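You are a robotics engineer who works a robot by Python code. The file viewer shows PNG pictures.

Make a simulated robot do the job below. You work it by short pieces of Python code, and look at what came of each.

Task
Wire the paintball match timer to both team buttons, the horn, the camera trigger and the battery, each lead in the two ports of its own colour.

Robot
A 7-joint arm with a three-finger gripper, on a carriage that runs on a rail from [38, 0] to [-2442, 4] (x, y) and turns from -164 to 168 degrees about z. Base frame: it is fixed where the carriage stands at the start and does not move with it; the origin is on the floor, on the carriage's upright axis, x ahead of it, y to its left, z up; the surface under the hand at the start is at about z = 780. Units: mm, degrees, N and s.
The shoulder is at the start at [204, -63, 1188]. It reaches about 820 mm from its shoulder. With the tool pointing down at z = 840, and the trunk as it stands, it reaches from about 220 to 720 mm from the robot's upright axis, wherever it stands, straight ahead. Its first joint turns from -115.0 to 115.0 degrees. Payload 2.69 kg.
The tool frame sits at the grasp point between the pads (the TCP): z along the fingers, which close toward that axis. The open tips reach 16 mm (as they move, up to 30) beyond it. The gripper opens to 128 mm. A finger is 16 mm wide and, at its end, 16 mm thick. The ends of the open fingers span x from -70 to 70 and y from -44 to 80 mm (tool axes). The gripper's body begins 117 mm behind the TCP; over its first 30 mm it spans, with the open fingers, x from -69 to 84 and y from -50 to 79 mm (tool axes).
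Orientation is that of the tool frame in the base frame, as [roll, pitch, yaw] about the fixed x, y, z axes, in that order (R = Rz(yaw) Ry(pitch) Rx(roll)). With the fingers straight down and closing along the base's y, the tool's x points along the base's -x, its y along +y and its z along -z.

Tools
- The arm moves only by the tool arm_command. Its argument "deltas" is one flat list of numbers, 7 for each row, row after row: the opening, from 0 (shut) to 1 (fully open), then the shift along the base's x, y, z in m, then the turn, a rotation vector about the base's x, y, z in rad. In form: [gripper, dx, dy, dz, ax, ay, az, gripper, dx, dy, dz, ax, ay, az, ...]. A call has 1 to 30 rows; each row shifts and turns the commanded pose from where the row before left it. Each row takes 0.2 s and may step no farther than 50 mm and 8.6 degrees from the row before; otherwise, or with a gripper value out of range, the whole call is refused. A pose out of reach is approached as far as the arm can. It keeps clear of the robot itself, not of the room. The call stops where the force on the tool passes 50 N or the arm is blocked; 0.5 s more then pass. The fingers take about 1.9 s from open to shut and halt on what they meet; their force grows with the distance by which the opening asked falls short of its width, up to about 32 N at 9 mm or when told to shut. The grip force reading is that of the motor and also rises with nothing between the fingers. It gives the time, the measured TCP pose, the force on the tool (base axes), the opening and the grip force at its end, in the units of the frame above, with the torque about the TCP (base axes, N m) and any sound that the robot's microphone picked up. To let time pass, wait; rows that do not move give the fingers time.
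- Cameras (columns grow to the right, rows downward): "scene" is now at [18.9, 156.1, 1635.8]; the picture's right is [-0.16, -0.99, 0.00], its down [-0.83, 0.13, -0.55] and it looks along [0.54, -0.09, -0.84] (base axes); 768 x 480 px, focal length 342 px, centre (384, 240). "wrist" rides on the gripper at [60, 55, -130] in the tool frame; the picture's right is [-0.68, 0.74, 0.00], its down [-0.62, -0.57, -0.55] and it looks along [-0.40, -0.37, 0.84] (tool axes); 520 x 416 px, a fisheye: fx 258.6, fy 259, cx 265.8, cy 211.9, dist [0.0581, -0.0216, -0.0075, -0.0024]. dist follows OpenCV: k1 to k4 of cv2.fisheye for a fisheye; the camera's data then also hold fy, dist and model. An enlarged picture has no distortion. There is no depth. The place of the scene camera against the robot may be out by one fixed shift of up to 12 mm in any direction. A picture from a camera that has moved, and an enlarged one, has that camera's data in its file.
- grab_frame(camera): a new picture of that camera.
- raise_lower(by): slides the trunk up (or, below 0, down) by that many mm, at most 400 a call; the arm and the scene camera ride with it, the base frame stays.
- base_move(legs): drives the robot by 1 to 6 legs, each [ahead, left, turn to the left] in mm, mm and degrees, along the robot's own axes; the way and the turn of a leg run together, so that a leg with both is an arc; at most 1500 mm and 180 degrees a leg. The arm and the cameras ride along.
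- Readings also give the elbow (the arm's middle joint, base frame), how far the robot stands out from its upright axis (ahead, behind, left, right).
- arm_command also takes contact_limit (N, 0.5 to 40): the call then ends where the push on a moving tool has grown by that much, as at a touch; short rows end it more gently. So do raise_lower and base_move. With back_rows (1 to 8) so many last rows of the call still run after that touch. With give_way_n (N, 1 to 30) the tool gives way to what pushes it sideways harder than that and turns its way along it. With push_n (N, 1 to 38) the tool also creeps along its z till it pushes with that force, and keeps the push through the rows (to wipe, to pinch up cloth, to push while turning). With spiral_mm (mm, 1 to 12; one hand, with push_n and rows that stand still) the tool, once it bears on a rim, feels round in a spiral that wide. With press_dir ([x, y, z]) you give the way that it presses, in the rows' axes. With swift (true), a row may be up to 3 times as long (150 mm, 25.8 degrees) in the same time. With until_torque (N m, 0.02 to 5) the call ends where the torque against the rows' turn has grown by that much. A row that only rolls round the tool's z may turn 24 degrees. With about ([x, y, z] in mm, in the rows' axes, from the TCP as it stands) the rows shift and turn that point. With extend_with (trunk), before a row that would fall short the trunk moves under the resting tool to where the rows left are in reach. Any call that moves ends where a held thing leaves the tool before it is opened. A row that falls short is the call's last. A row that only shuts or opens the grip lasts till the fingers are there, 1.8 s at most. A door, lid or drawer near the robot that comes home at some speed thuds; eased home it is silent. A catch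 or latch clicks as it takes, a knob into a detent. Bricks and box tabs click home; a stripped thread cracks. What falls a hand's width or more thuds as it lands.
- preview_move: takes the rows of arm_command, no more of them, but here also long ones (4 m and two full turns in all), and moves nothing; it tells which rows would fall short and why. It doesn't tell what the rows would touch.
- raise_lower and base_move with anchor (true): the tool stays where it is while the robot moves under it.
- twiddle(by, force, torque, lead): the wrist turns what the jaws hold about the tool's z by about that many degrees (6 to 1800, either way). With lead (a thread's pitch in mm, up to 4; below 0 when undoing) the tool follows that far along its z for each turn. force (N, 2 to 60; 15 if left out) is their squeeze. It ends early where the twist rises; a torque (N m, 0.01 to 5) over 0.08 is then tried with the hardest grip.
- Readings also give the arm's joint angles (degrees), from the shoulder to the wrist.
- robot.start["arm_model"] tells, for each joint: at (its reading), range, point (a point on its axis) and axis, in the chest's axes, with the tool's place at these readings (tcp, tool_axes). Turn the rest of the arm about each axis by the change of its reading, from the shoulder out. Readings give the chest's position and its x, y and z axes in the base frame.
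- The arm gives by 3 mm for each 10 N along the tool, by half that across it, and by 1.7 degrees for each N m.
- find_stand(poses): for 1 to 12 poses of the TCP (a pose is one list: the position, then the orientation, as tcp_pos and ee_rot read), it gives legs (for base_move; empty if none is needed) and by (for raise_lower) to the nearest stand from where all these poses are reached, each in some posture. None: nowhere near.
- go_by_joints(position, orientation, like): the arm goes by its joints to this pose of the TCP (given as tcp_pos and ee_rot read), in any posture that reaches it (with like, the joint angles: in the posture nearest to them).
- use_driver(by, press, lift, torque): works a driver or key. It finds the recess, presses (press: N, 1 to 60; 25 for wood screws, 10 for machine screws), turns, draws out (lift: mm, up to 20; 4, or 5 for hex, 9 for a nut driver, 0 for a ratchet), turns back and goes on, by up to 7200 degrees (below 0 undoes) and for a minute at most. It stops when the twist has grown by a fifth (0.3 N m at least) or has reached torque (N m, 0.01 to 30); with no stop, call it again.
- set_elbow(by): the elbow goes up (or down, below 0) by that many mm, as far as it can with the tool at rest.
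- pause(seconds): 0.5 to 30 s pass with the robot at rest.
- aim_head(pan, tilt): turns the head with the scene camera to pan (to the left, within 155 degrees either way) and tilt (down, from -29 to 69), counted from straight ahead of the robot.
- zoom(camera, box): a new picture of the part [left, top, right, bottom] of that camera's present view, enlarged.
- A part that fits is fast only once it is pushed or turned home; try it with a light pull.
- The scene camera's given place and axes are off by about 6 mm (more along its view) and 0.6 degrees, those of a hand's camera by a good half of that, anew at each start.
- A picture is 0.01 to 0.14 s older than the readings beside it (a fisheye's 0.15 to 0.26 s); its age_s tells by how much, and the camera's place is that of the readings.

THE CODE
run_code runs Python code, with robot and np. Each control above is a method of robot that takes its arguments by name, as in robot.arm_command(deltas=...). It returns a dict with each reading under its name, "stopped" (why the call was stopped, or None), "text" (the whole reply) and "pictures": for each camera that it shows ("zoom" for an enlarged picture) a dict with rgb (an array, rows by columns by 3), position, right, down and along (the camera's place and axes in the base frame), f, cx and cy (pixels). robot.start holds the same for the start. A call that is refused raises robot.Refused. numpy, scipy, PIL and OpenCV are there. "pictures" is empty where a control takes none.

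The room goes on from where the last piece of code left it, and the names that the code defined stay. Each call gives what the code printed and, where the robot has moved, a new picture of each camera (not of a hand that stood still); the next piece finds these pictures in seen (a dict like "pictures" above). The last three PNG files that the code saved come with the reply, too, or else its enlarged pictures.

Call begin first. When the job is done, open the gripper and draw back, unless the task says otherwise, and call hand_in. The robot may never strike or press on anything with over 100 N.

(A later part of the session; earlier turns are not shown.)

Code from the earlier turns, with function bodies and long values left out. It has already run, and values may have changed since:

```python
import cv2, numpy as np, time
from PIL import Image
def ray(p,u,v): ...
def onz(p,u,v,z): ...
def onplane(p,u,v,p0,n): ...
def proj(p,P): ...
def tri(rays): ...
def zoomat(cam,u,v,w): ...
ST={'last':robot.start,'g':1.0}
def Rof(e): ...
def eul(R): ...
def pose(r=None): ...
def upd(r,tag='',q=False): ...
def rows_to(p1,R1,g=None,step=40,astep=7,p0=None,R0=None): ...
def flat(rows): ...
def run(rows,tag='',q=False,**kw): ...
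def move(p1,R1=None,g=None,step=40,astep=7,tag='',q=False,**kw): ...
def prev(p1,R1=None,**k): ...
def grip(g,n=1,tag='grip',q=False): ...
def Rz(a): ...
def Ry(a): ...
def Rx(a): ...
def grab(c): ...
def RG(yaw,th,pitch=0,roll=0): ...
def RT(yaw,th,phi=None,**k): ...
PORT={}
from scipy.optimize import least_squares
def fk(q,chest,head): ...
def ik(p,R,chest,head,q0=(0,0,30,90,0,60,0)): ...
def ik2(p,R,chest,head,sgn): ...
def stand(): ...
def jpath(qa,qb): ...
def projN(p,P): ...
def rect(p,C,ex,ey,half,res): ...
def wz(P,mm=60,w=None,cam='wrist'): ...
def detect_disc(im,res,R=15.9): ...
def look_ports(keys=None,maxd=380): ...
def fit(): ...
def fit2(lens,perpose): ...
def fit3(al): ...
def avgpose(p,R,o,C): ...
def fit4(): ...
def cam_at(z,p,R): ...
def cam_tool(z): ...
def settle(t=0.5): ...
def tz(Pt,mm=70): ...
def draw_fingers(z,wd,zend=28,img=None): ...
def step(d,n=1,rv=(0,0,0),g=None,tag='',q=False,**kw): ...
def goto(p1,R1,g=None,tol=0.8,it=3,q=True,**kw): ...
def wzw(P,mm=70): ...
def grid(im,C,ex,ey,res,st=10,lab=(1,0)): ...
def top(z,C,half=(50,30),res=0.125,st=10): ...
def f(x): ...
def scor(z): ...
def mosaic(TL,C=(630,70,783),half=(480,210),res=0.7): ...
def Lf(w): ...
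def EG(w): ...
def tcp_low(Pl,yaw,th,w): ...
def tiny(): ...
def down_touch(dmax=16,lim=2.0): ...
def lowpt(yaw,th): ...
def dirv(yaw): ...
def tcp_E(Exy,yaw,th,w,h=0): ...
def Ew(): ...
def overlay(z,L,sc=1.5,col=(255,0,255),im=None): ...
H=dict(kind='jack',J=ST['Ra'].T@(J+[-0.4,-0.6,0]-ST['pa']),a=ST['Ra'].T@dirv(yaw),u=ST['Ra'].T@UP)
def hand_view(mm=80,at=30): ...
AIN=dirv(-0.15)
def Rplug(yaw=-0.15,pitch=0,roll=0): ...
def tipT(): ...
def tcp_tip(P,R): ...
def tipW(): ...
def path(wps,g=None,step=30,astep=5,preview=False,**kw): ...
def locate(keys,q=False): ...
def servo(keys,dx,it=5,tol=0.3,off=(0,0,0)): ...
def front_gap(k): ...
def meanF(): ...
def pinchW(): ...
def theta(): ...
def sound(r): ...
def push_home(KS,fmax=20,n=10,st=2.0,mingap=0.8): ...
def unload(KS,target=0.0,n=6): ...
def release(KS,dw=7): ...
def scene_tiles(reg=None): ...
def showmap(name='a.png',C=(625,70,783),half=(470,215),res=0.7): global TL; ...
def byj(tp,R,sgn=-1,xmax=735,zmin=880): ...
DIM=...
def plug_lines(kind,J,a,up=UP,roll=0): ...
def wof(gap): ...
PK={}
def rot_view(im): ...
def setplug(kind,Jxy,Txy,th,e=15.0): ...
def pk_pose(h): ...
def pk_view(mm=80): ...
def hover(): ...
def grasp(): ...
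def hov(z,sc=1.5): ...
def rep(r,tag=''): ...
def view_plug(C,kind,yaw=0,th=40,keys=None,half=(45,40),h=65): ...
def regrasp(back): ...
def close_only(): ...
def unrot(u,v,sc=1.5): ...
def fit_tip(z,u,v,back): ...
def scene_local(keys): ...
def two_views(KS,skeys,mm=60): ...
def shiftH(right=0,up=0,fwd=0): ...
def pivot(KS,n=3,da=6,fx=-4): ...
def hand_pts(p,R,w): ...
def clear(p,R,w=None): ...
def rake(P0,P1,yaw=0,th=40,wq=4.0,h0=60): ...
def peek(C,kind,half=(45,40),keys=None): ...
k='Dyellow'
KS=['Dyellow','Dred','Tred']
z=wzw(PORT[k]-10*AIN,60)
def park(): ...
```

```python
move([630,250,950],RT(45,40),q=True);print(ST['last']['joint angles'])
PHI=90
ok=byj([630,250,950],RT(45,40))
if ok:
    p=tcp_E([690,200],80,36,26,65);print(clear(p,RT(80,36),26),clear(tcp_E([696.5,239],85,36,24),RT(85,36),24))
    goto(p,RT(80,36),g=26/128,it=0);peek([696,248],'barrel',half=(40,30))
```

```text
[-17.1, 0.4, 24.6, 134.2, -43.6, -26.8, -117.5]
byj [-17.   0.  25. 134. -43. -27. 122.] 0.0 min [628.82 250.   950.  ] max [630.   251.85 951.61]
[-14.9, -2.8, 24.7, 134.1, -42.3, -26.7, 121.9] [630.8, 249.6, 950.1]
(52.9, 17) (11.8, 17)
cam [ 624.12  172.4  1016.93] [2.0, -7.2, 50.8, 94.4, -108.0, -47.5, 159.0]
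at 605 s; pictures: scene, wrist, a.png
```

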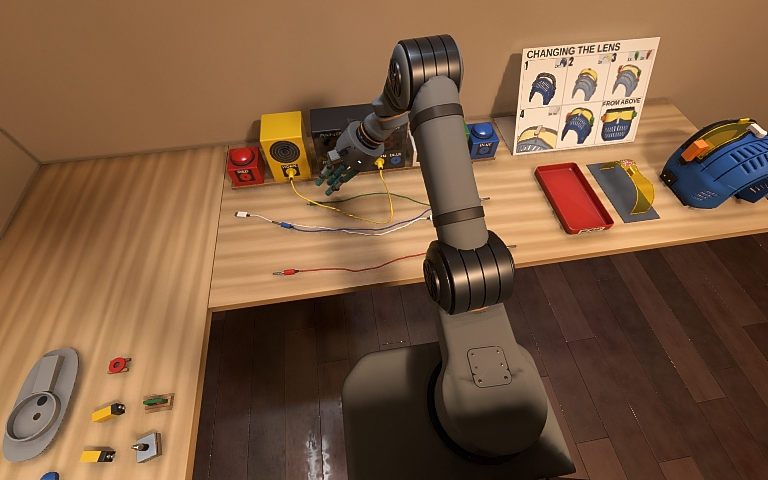

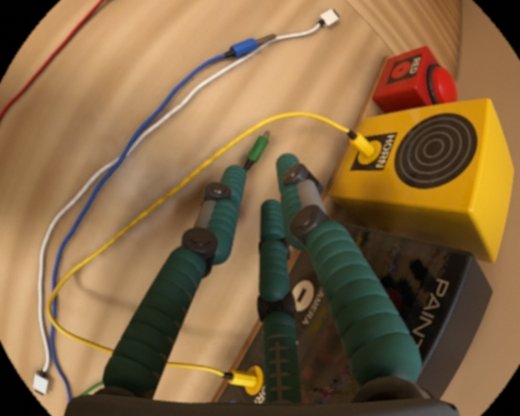

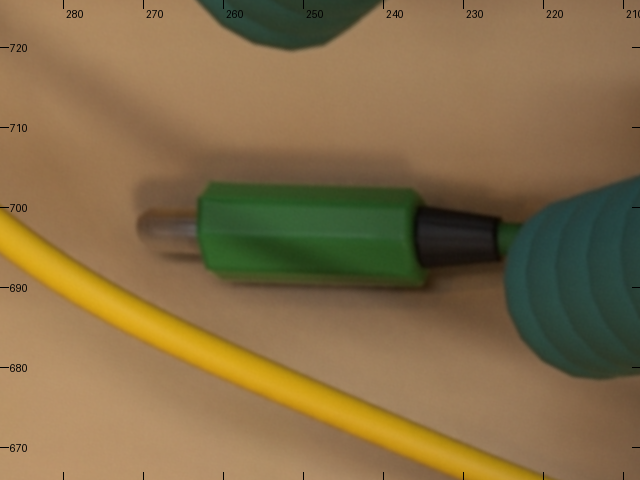

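```python
setplug('barrel',[695.9,225.3],[697.5,270.7],36,14.3);print(clear(*pk_pose(0),PK['wo']))
p,R=pk_pose(14);move(p-30*dirv(PK['yaw'])+[0,0,12],R,g=PK['wo']/128,q=True,step=15);goto(p,R,q=False,step=10);a=pk_view(60)
z0=grasp()
step([0,0,5],4,q=True);settle(1);print(ST['last']['gripper_width'])
z1=hand_view(60,28);Image.fromarray(np.hstack([a,hov(z1)])).save('a.png')
```

```text
len 45.42818508371205 yaw 87.98160083320687 J [695.9  225.26 785.3 ]
(8.1, 17)
at [696.29 228.25 827.86] err [ 0.26 -0.87 -0.29] [ 0.18 -0.36  0.13]
touch True [697.2  238.1  785.56]
pre [0.21 0.28 2.16] 16.9
closed w 13.3 F [-0.34  0.4   0.99] E along/left/z 14.680159361271638 0.9387980285481212 5.054143546212799
13.3
at 628 s; pictures: scene, wrist, a.png
```

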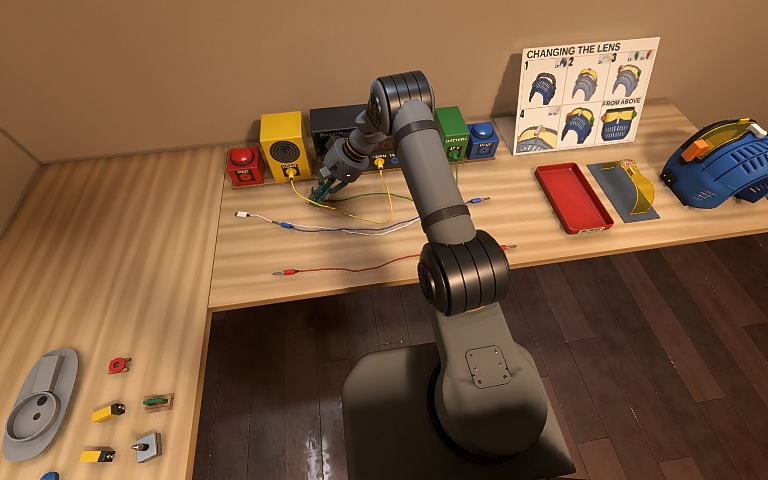

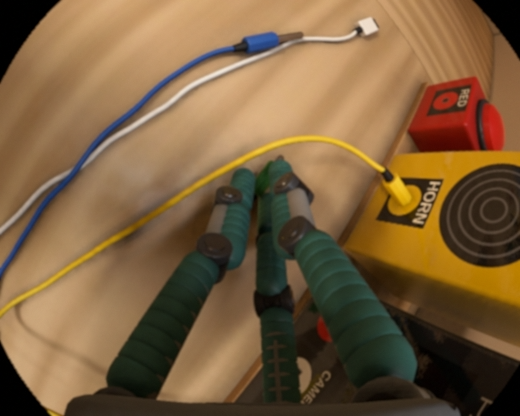

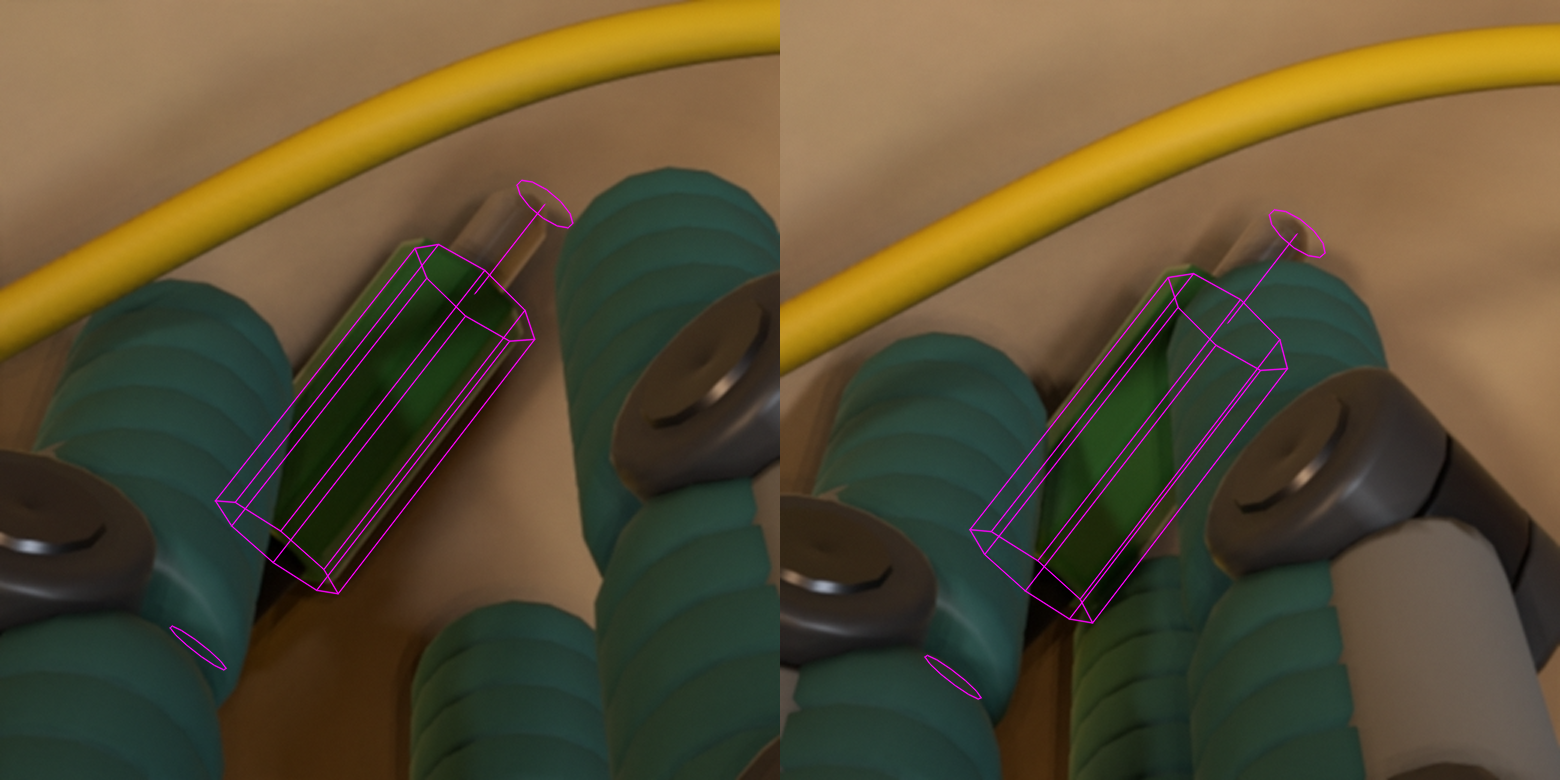

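```python
step([-3,-25,6],5,q=True);step([-5,-15,35],5,q=True)
KS=['Tgreen','Twhite','Tred']
locate(['Dyellow','Dred'],q=False);print(ST['last']['gripper_width'])
two_views(KS,['Tred','Dred','Twhite','Dwhite'])
```

```text
loc [ 0.53 -1.25  0.26] [('Dyellow', 0.87, 15.2), ('Dred', 0.98, 15.19)] tip-port [-99.19 -72.92   2.41]
13.3
scene fix [ 0.77  0.42 -0.85] [('Tred', 0.67), ('Dred', 0.99)]
at 635 s; pictures: scene, wrist, a.png
```

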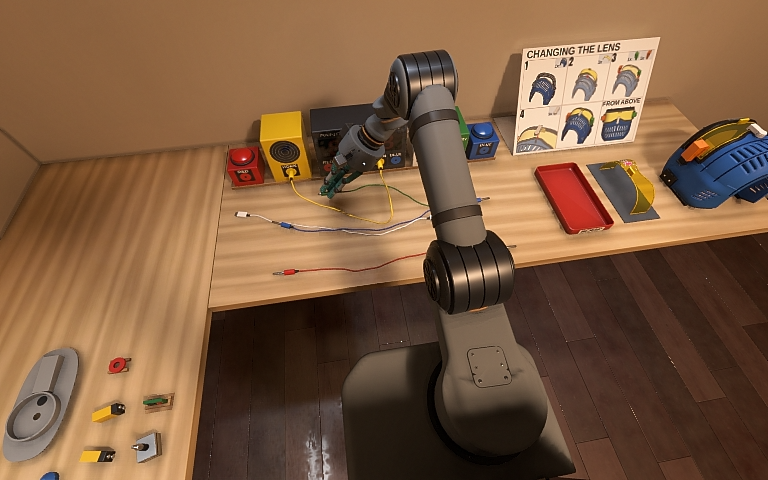

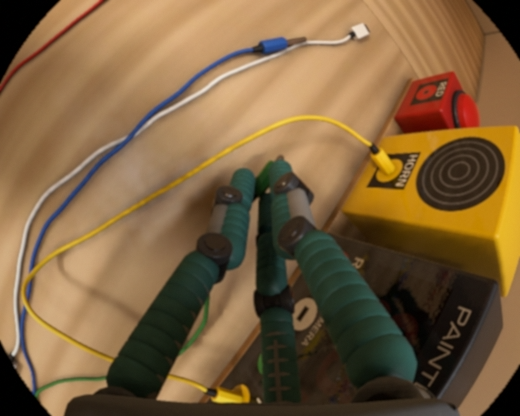

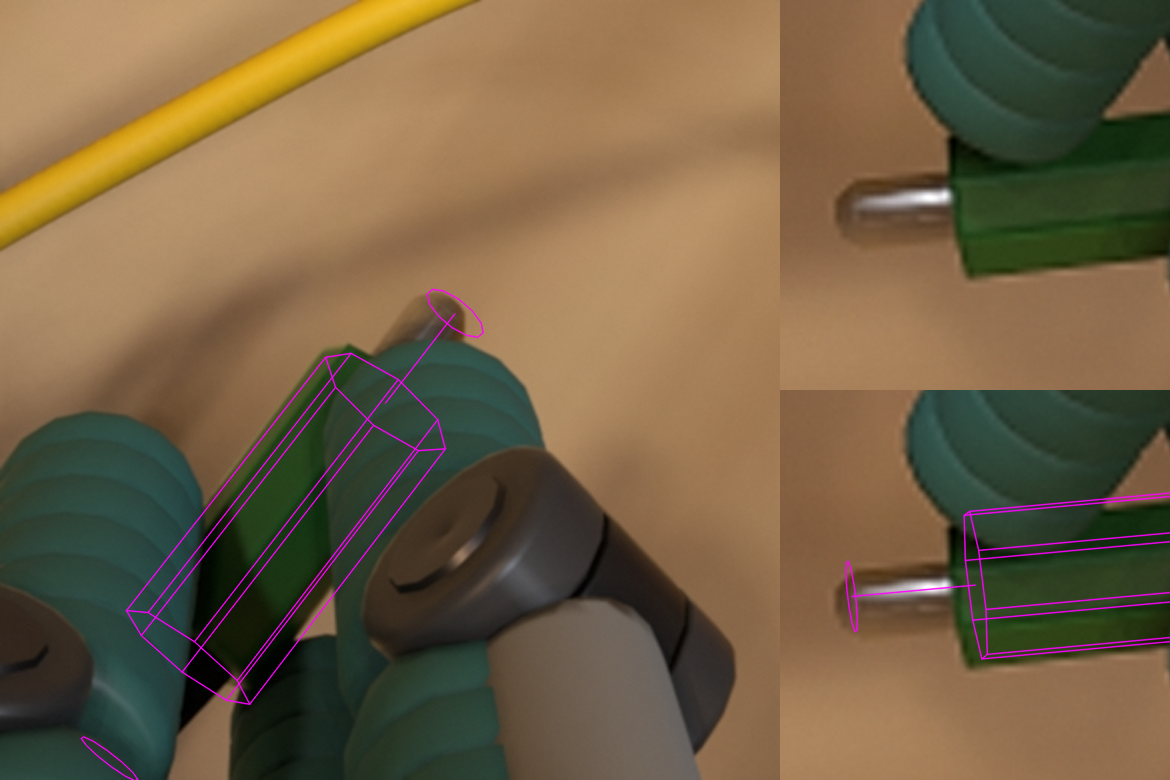

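```python
def tri_tip(pw,ps,back,apply=True):
    Ln=36+DIM[H['kind']]['pin']-back;l=np.cross(H['u'],H['a']);zw,zs=ST['zw'],ST['zs'];ox,oy=ST['zs_off']
    pw=np.array(unrot(*pw));ps=np.array([(ps[0]-780+ox+.5)/3,(ps[1]%390+oy+.5)/3])
    def f(x):
        P=H['J']+H['a']*(Ln+x[0])+l*x[1]+H['u']*x[2];Pw=ST['pa']+ST['Ra']@P
        sw=zw['f']/((P-zw['position'])@zw['along']);ss=zs['f']/((Pw-zs['position'])@zs['along'])
        return np.r_[(proj(zw,P)-pw)/sw/0.2,(proj(zs,Pw)-ps)/ss/0.45,x/[2,0.8,1.2]]
    s=least_squares(f,np.zeros(3));print('fwd,left,up',s.x,'res',s.fun[:4])
    if apply: shiftH(-s.x[1],s.x[2],s.x[0])
tri_tip((437,320),(872,600),2.75)
k='Tgreen'
wp=[(tcp_tip([700,185,845],Rplug(55)),Rplug(55)),(tcp_tip([725,125,845],Rplug(15)),Rplug(15)),(tcp_tip(PORT[k]-30*AIN+[0,3,3],Rplug()),Rplug())]
path(wp,preview=True);print([clear(*w_) for w_ in wp])
r=path(wp,step=10,astep=3.5);print(r['joint angles']);settle()
Image.fromarray(hov(hand_view(110,40))).save('a.png')
```

```text
fwd,left,up [1.22 0.75 0.03] res [ 0.16  0.29 -0.12  0.22]
19 every row is in reach
[(83.3, 17), (71.1, 0), (39.0, 0)]
 p [715.2, 94.8, 858.5] F [-0.6, -0.2, -0.2] w 13.3 stop None []
[-24.6, 19.4, 44.3, 122.1, 13.4, -26.0, 94.6]
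at 644 s; pictures: scene, wrist, a.png
```

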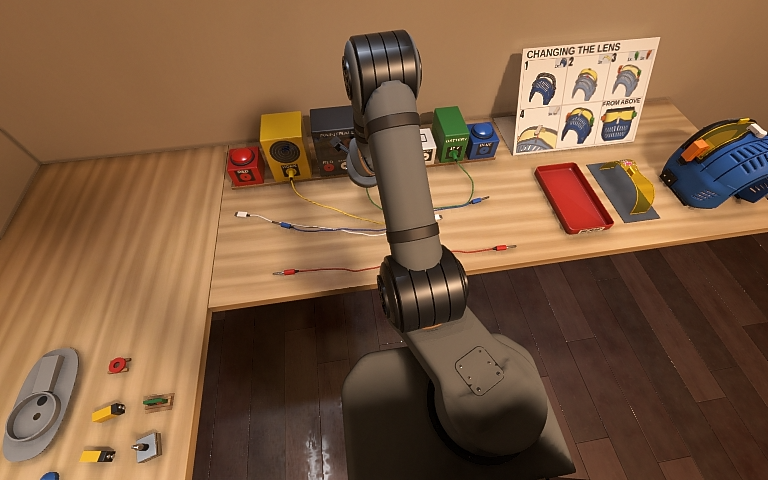

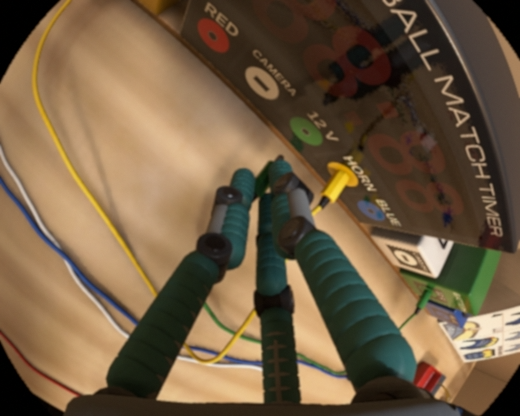

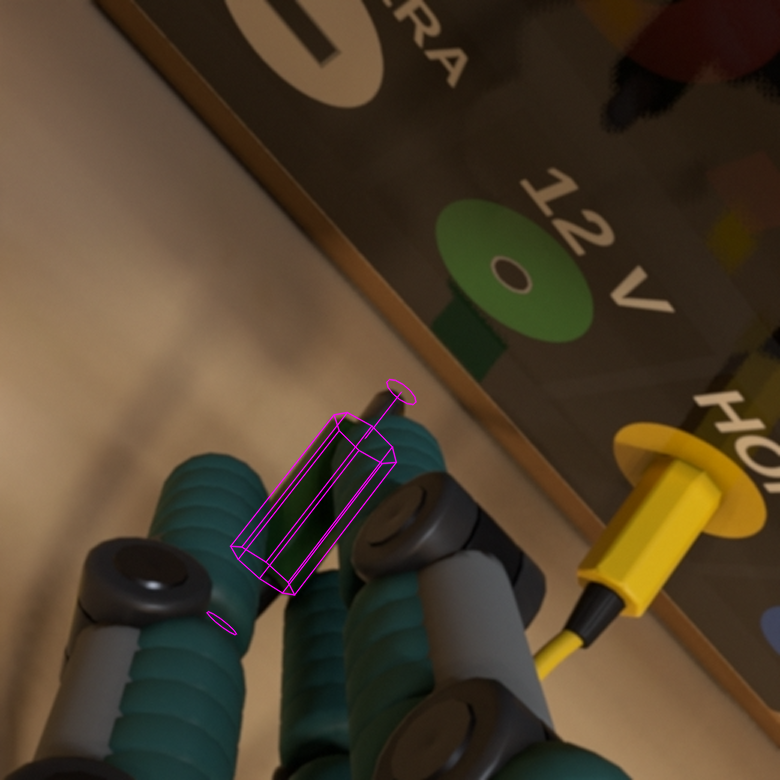

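```python
goto(tcp_tip(PORT[k]-18*AIN,Rplug()),Rplug(),it=1)
servo(KS,-6,2,tol=0.6);servo(KS,-2,5,tol=0.4);a=hov(hand_view(55,40));print(front_gap(k))
r=step(AIN*6.5,7,contact_limit=4,q=True);print(r['stopped'],sound(r))
locate(KS);print(meanF(),ST['last']['ft_torque'],front_gap(k))
if tipW()[0]-PORT[k][0]>1.5: push_home(KS,15,n=10,st=1.6,mingap=0.6)
locate(KS)
Image.fromarray(np.hstack([a,hov(hand_view(55,40))])).save('a.png')
```

```text
err [11.9   1.01 -0.43] [-0.4, 0.0, 0.0]
  err [-0.31 -0.05  0.41] [0.9, 0.2, -0.5]
axis [57.3  -0.21  0.01]
  err [ 3.77 -0.03  0.23] [-0.3, -0.2, -0.3]
  err [-0.59 -0.75  0.34] [0.9, -0.3, 0.4]
  err [ 0.63  0.08 -0.78] [0.0, -0.2, -0.3]
  err [0.56 0.01 0.33] [-0.8, -0.1, 0.3]
axis [57.3  -0.23  0.04]
10.612664936003991
None []
loc [0.03 0.36 0.13] [('Tgreen', 0.8, 15.08), ('Twhite', 1.0, 15.08), ('Tred', 0.97, 15.09)] tip-port [2.52 0.02 0.45]
[-3.51  0.23  0.28] [0.0, 0.1, 0.05] 5.462997473370998
pinch [-29.98  -0.64   1.57] F [-5.14  0.61  0.63] T [0.02, 0.13, 0.04] gap 4.7 w 13.3 [] []
pinch [-29.11  -0.65   1.5 ] F [-6.06  1.03  0.61] T [0.02, 0.13, 0.03] gap 3.8 w 13.3 [] []
pinch [-28.49  -0.55   1.53] F [-8.35  0.16  2.19] T [0.02, 0.19, 0.01] gap 3.2 w 13.3 [] []
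pinch [-28.05  -0.54   1.65] F [-9.52  0.15 -0.04] T [0.0, 0.28, 0.01] gap 2.7 w 13.3 [] []
pinch [-27.57  -0.5    1.88] F [-11.4    0.18   0.7 ] T [0.0, 0.34, -0.02] gap 2.1 w 13.3 [] []
pinch [-25.93  -0.65   2.23] F [-11.03   0.17   1.91] T [0.01, 0.18, 0.05] gap 0.6 w 13.3 [] []
loc [-0.6  -0.83  1.23] [('Tgreen', 0.58, 14.59), ('Twhite', 1.0, 15.01), ('Tred', 1.0, 15.0)] tip-port [ 7.26 -0.04  1.12]
at 673 s; pictures: scene, wrist, a.png
```

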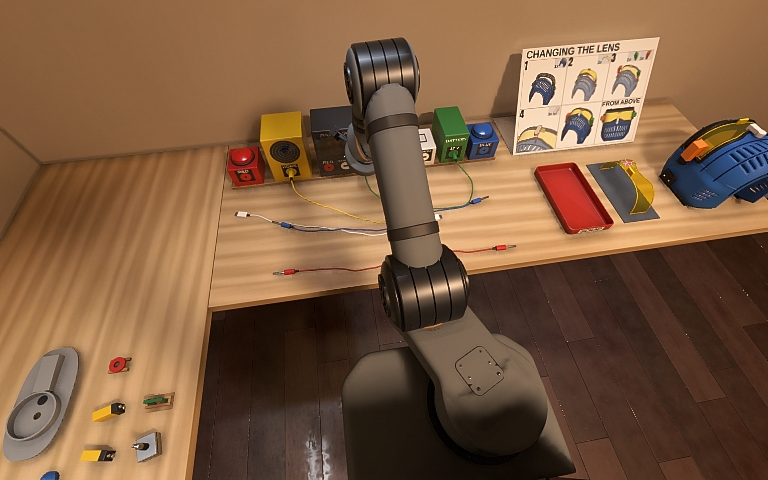

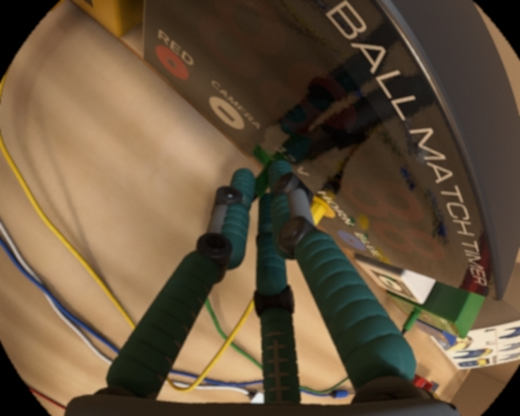

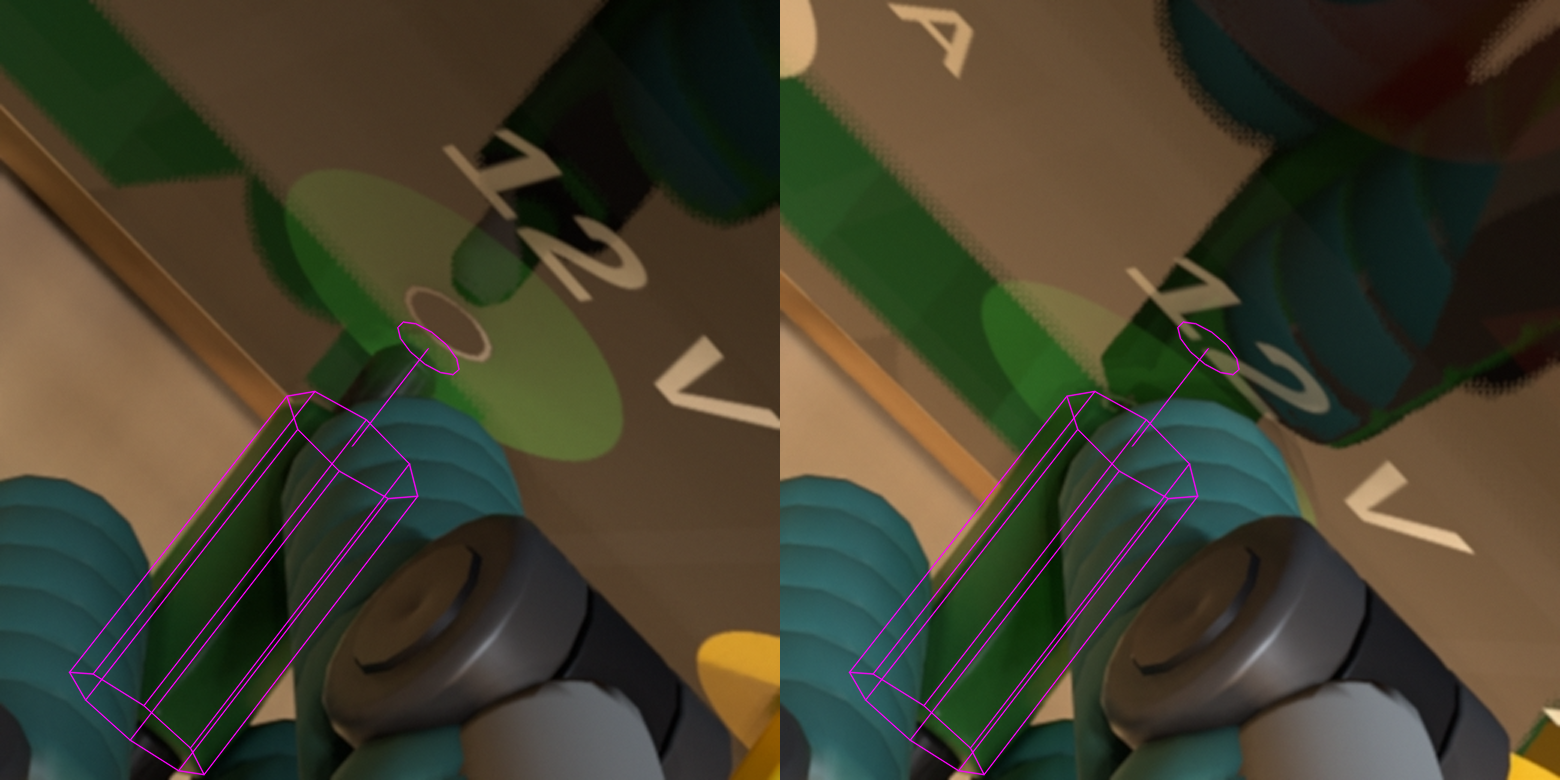

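```python
KS=['Tgreen','Twhite','Tred']
unload(KS,-5);pivot(KS,3,5.5,fx=-5)
push_home(KS,17,n=8,st=2.0,mingap=0.3)
z=wzw(PORT[k]-10*AIN,60)
Image.fromarray(rot_view(overlay(z,plug_lines('barrel',PORT[k]-AIN*36,AIN)))).save('a.png')
```

```text
unl [-25.61  -0.46   1.33] [-6.83 -0.47 -0.59]
  unl [-25.84  -0.54   2.02] [-5.18 -0.6  -0.57]
piv [-25.66  -0.53   1.23] 40.8 [-3.67  1.04 -1.42] [0.0, 0.14, 0.09] 2.0 13.3 []
piv [-25.18  -0.06   0.27] 46.2 [-4.53  0.14 -2.35] [0.0, 0.2, 0.0] 3.3 13.3 []
piv [-25.23  -0.26   0.91] 51.9 [-4.05  0.74 -1.31] [0.01, 0.15, 0.07] 5.5 13.3 []
pinch [-25.22  -0.17   0.77] F [-7.35 -0.21 -0.34] T [0.01, 0.16, 0.03] gap 5.5 w 13.3 [] []
pinch [-23.82  -0.25   1.1 ] F [-9.32  0.32 -0.05] T [0.05, 0.22, -0.01] gap 4.0 w 13.3 ['heard: snap'] []
pinch [-23.14  -0.13   0.8 ] F [-10.92   0.27   0.27] T [0.0, 0.25, 0.03] gap 3.3 w 13.3 [] []
pinch [-23.13  -0.17   1.02] F [-14.64   0.35   1.26] T [0.04, 0.34, 0.04] gap 3.2 w 13.3 [] []
pinch [-23.11  -0.06   1.09] F [-18.23   0.18   1.93] T [-0.01, 0.37, -0.02] gap 3.1 w 13.3 [] []
at 695 s; pictures: scene, wrist, a.png
```

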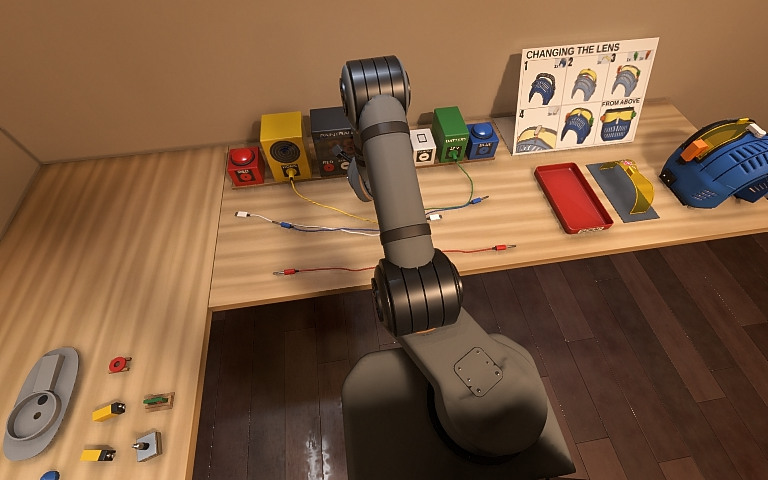

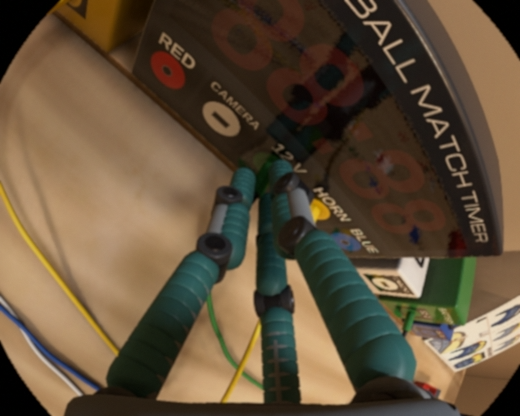

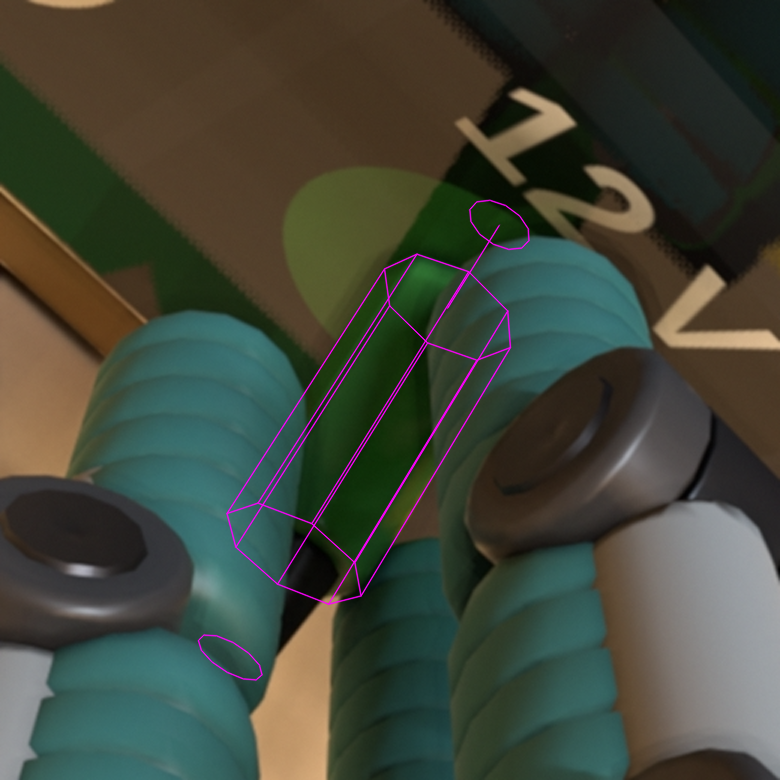

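```python
unload(KS,2.0);unload(KS,0);release(KS)
park();showmap()
```

```text
unl [-23.11  -0.1    1.03] [-6.61  0.21 -0.12]
  unl [-23.05  -0.07   0.81] [-3.55  1.31 -0.89]
  unl [-23.17  -0.12   1.19] [-0.56  1.07 -2.38]
  unl [-23.27  -0.05   1.39] [ 1.43  0.24 -3.02]
  unl [-22.86   0.02   0.9 ] [ 2.38 -0.22 -2.06]
  unl [-23.28  -0.01   1.39] [ 0.08 -0.49  0.07]
open [-0.04 -0.07  0.04] 1.0
byj [ 51.   0.  35. 109. -85. -39. 155.] 0.0 min [ 620.   -401.53  969.59] max [ 624.74 -397.23  970.5 ]
[49.8, 1.2, 35.2, 109.1, -85.5, -38.4, 155.2] [621.2, -399.5, 969.3]
at 717 s; pictures: scene, wrist, a.png
```

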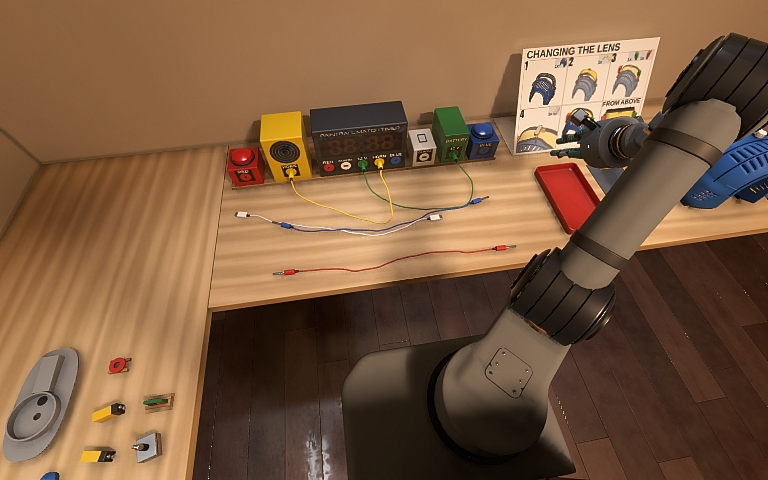

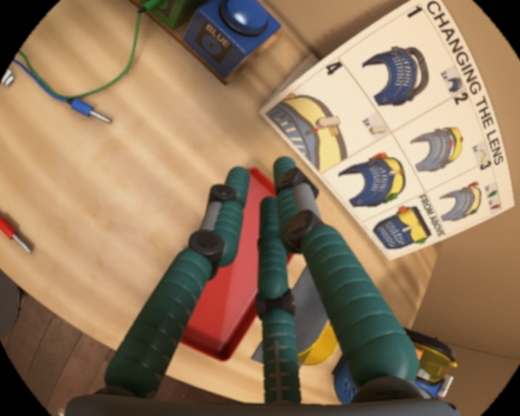

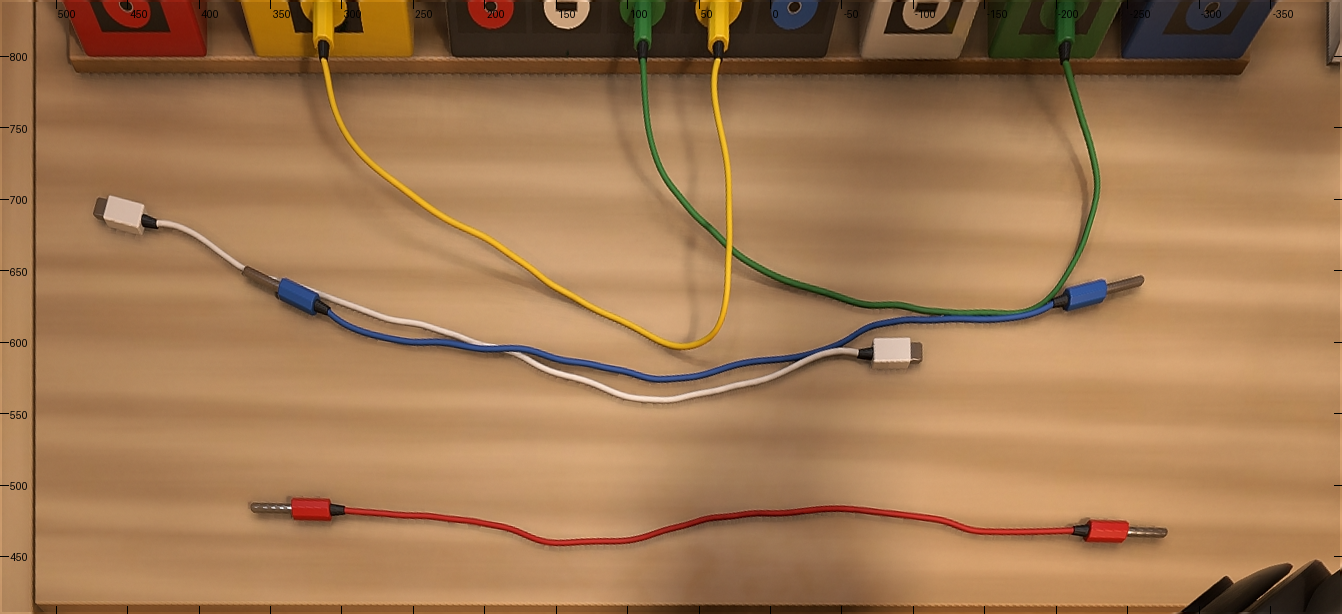

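```python
move([600,75,930],RT(0,38),g=4/128,q=True)
rake([567.5,72],[512,60],th=38,h0=70)
rake([653,-240],[606,-240],th=38,h0=70)
park();showmap()
```

```text
clear (196.5, 0)
touch True [568.13  72.47 780.78]
end [512.94  60.16 779.94] [-0.13 -0.19  0.16]
clear (111.0, 0)
touch True [ 652.98 -241.91  779.99]
end [ 605.67 -240.45  780.46] [-0.13  0.1  -0.12]
byj [ 51.   0.  34. 109. -87. -39. 158.] 0.0 min [ 620.   -405.01  970.  ] max [ 629.42 -400.    971.73]
[50.7, 0.0, 34.1, 108.8, -86.9, -38.6, 157.6] [620.8, -399.4, 970.4]
at 750 s; pictures: scene, wrist, a.png
```

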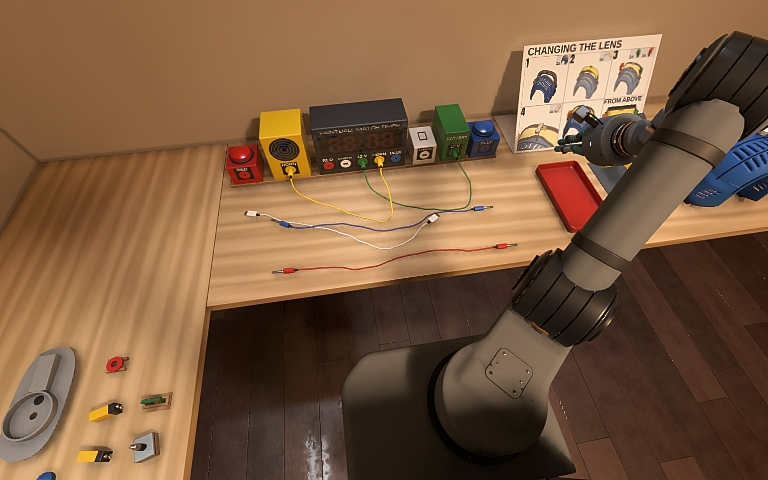

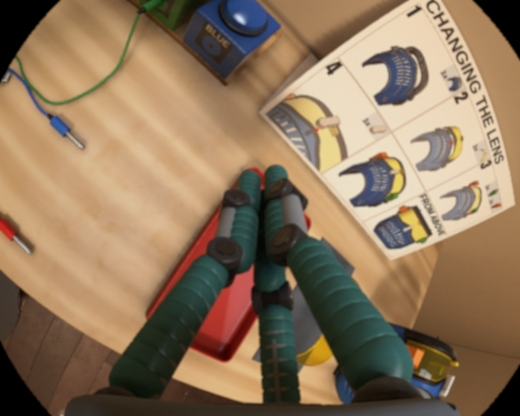

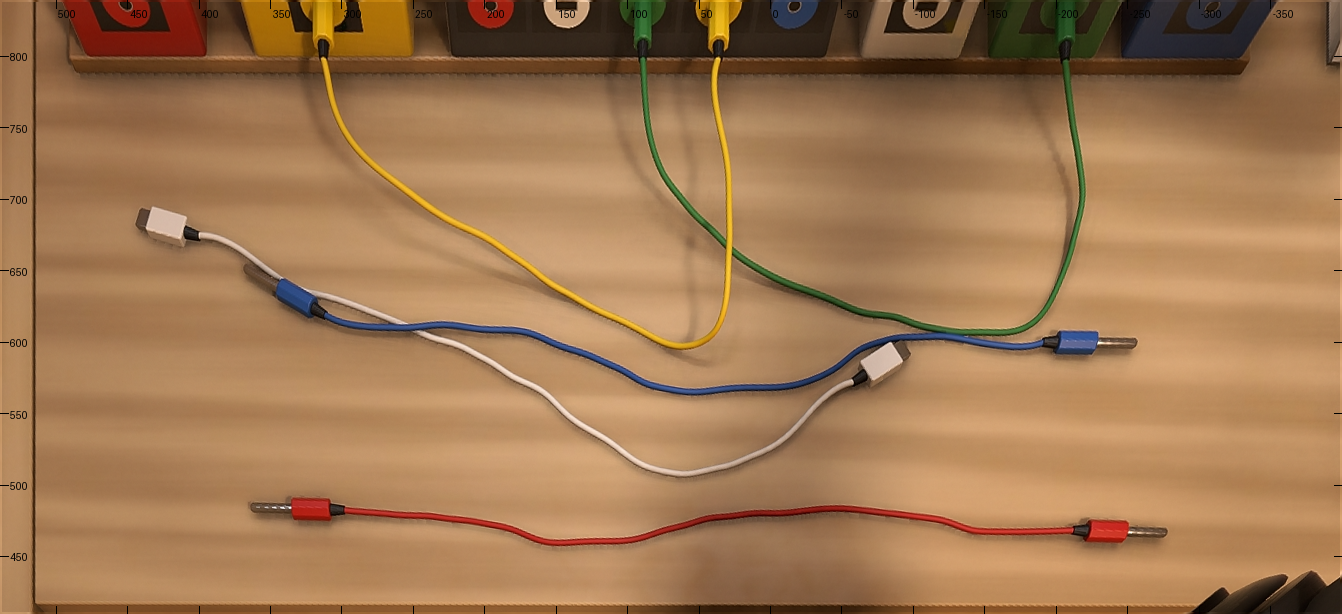

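```python
path([([640,50,960],RT(20,45)),([640,330,920],RT(70,44))],q=True,g=0.25)
goto(tcp_E([685,375],74,44,32,55),RT(74,44),it=0);peek([680,422],'usb',half=(40,30),keys=['Dred'])
```

```text
cam [ 609.97  329.97 1002.22] [-26.8, 11.8, 55.6, 94.2, -84.2, -42.6, 147.3]
at 758 s; pictures: scene, wrist, a.png
```

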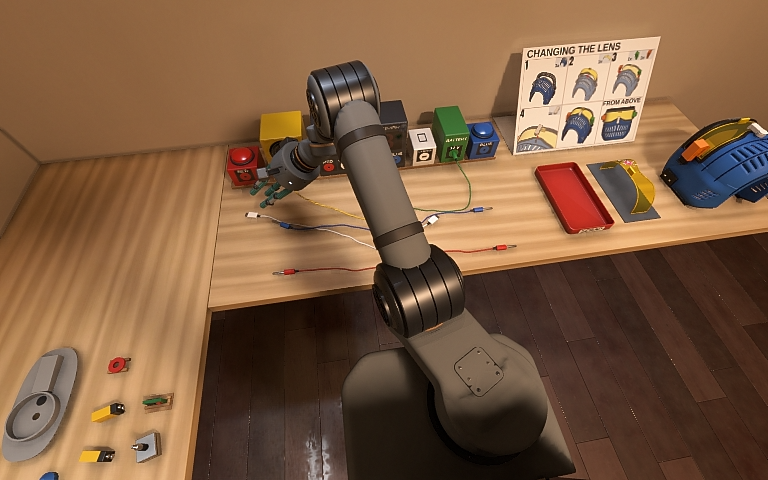

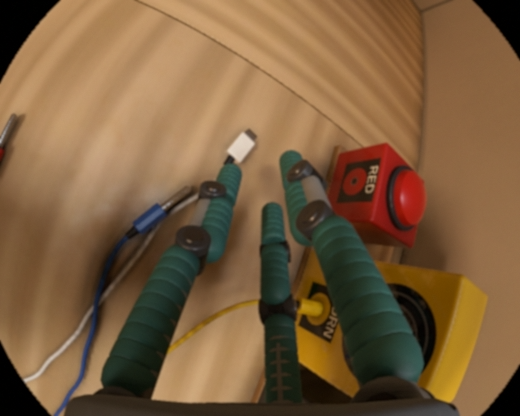

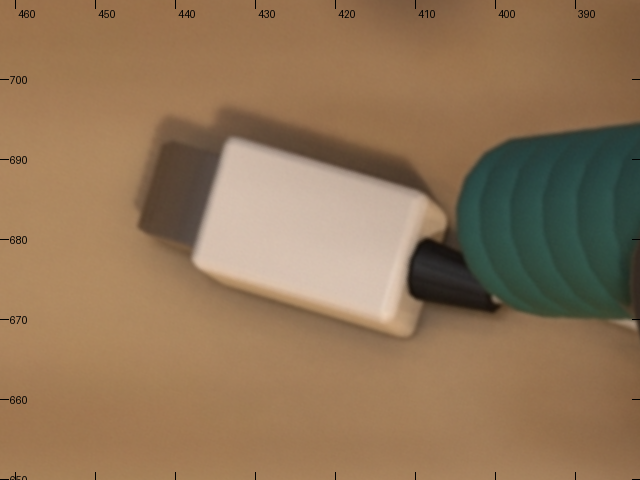

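```python
DIM['usb']=dict(W=17,pin=9,rp=6,h=4.4)
setplug('usb',[673.7,399.9],[686.0,443.2],45,15.0);print(clear(*pk_pose(0),PK['wo']))
hover();a=pk_view(65)
z0=grasp()
step([0,0,5],4,q=True);settle(1.5);print(ST['last']['gripper_width'])
z1=hand_view(60,28);Image.fromarray(np.hstack([hov(z0),hov(z1)])).save('a.png')
```

```text
len 45.013109201653684 yaw 74.14202511685443 J [673.7  399.91 784.2 ]
(52.7, 17)
at [672.6  401.29 832.11] err [-1.41  0.3  -0.73] [-0.28  0.28 -0.26]
[-29.6, 10.7, 63.0, 90.0, -75.2, -41.7, 140.1]
touch True [678.39 412.89 785.89]
pre [0.23 0.43 2.17] 23.5
closed w 20.1 F [-0.53 -0.14  1.16] E along/left/z 16.364863082158905 -0.9925684646242375 6.22240873956639
20.1
at 781 s; pictures: scene, wrist, a.png
```

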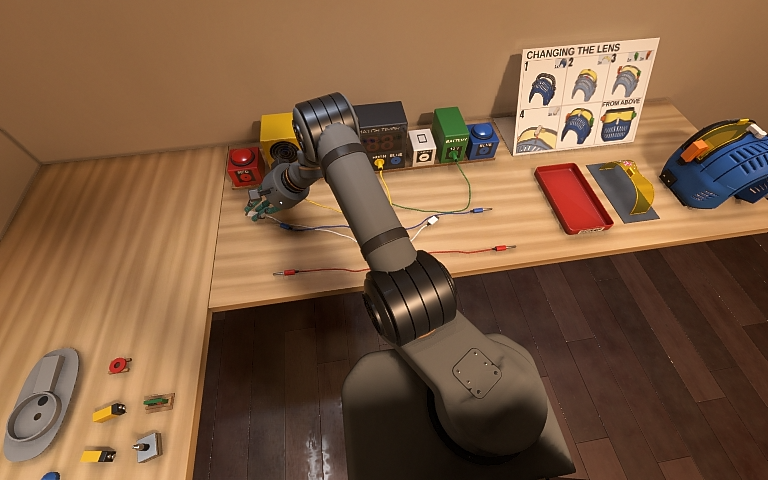

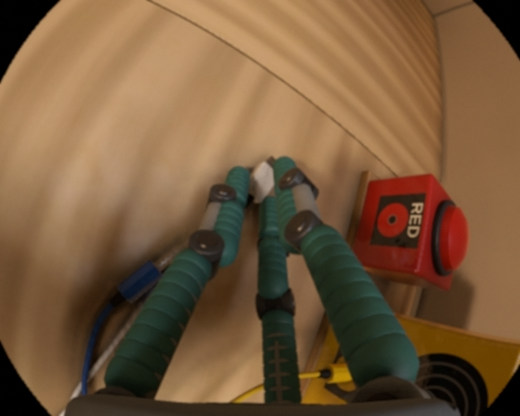

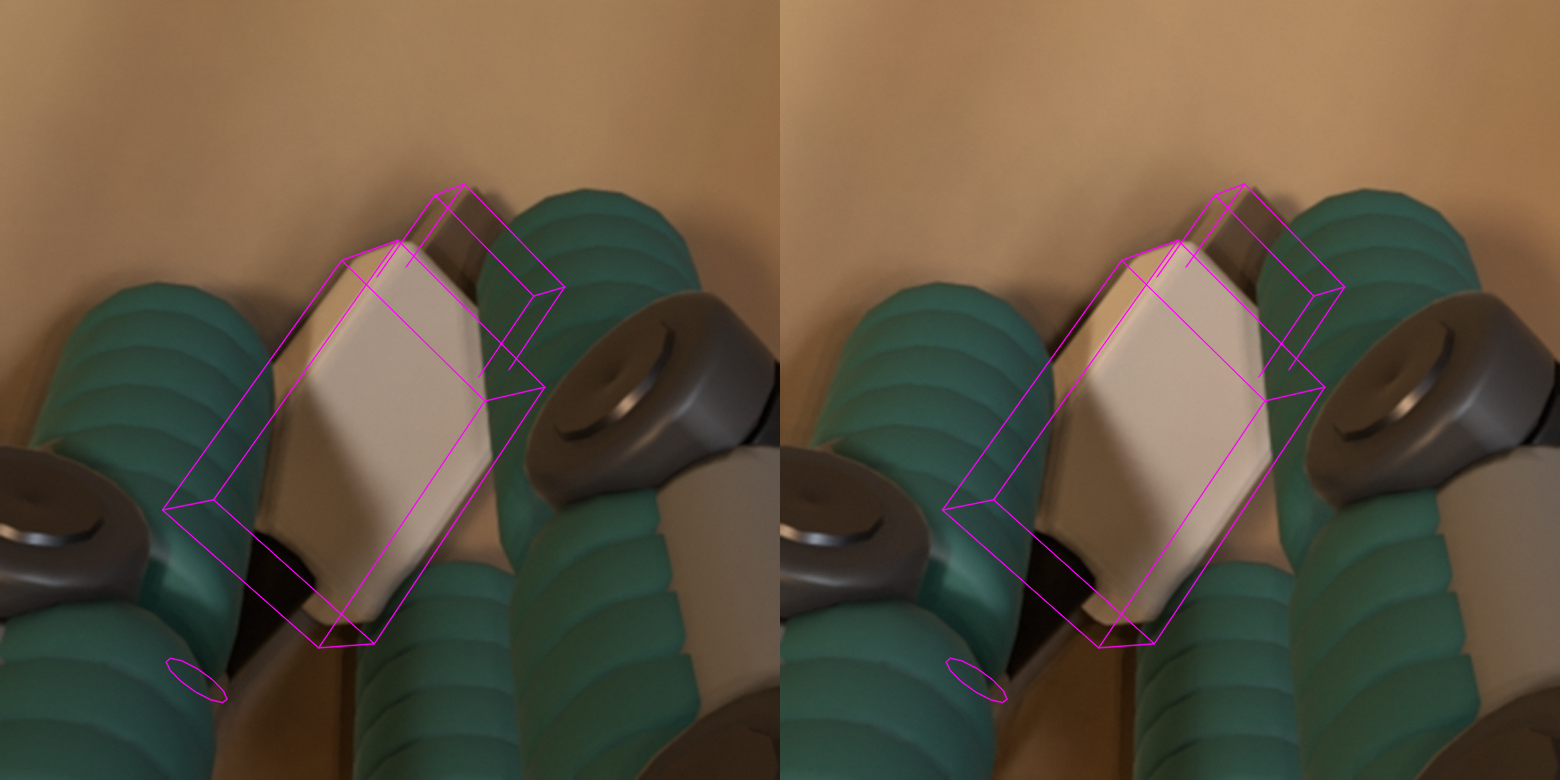

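```python
DIM['usb']=dict(W=16,pin=9,rp=6,h=4.4);PK['w0']=wof(15.6)
regrasp(0.9)
z0=close_only()
step([0,0,5],4,q=True);settle(1.5);print(ST['last']['gripper_width'])
z1=hand_view(60,28);Image.fromarray(hov(z1)).save('a.png')
```

```text
E along 15.002426970235698
pre [-1.16  0.23  2.17] 23.9
closed w 19.8 F [ 0.37 -0.11  2.22] E along/left/z 15.074995942622799 -2.4104293339541982 5.400075172792299
19.8
at 801 s; pictures: scene, wrist, a.png
```

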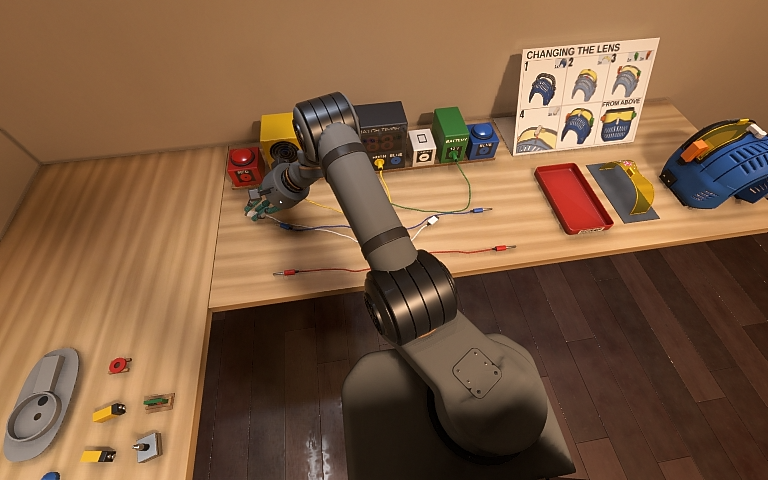

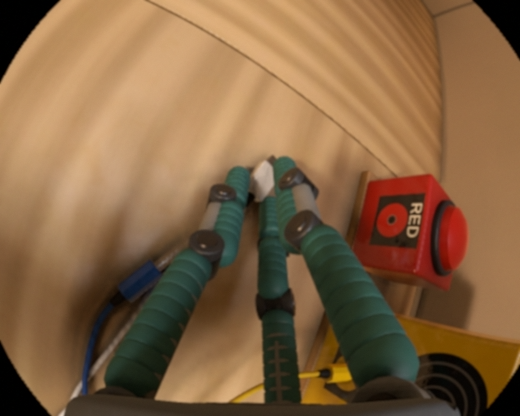

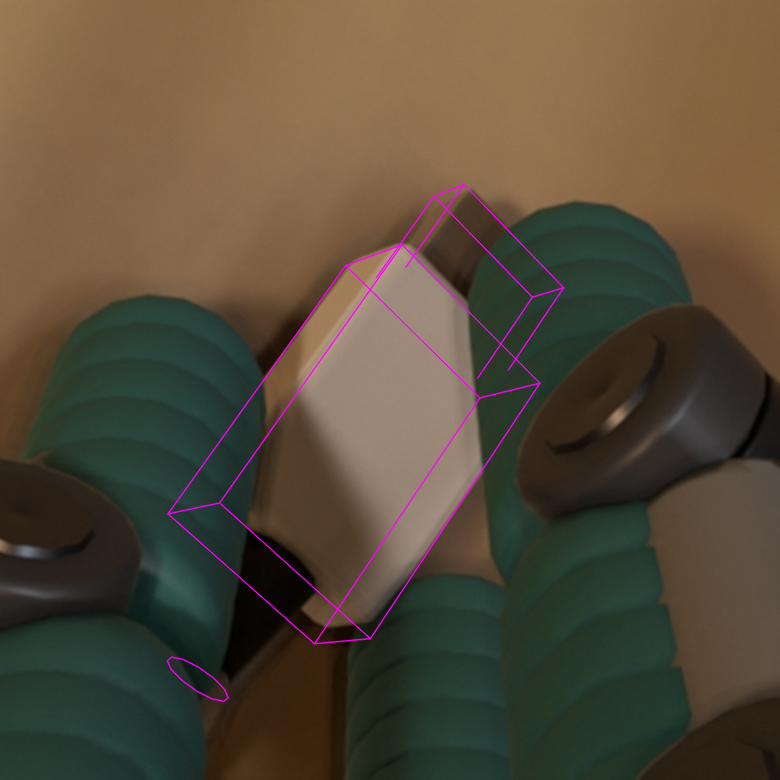

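```python
k='Twhite';KS=['Twhite','Tred','Tblue']
wp=[(tcp_tip([712,440,812],Rplug(65)),Rplug(65)),(tcp_tip([715,400,875],Rplug(55)),Rplug(55)),(tcp_tip([720,260,890],Rplug(20)),Rplug(20)),(tcp_tip([735,155,875],Rplug()),Rplug()),(tcp_tip(PORT[k]-30*AIN+[0,2,5],Rplug()),Rplug())]
path(wp,preview=True);print([clear(*w_) for w_ in wp])
r=path(wp[:2],step=10,astep=3);settle();a=hov(hand_view(60,28),1.0)
if not r['stopped']:
    r=path(wp[2:],step=12,astep=3.5);print(r['joint angles']);settle()
Image.fromarray(np.hstack([a,hov(hand_view(60,28),1.0)])).save('a.png')
```

```text
20 every row is in reach
[(49.9, 17), (71.3, 8), (74.0, 0), (60.0, 0), (37.0, 0)]
 p [687.5, 364.5, 902.1] F [0.6, -0.7, -0.6] w 19.8 stop None []
 p [713.4, 145.6, 863.3] F [0.9, 0.4, 0.0] w 19.8 stop None []
[-65.5, 65.2, 52.6, 109.6, 7.9, -31.7, 98.7]
at 812 s; pictures: scene, wrist, a.png
```

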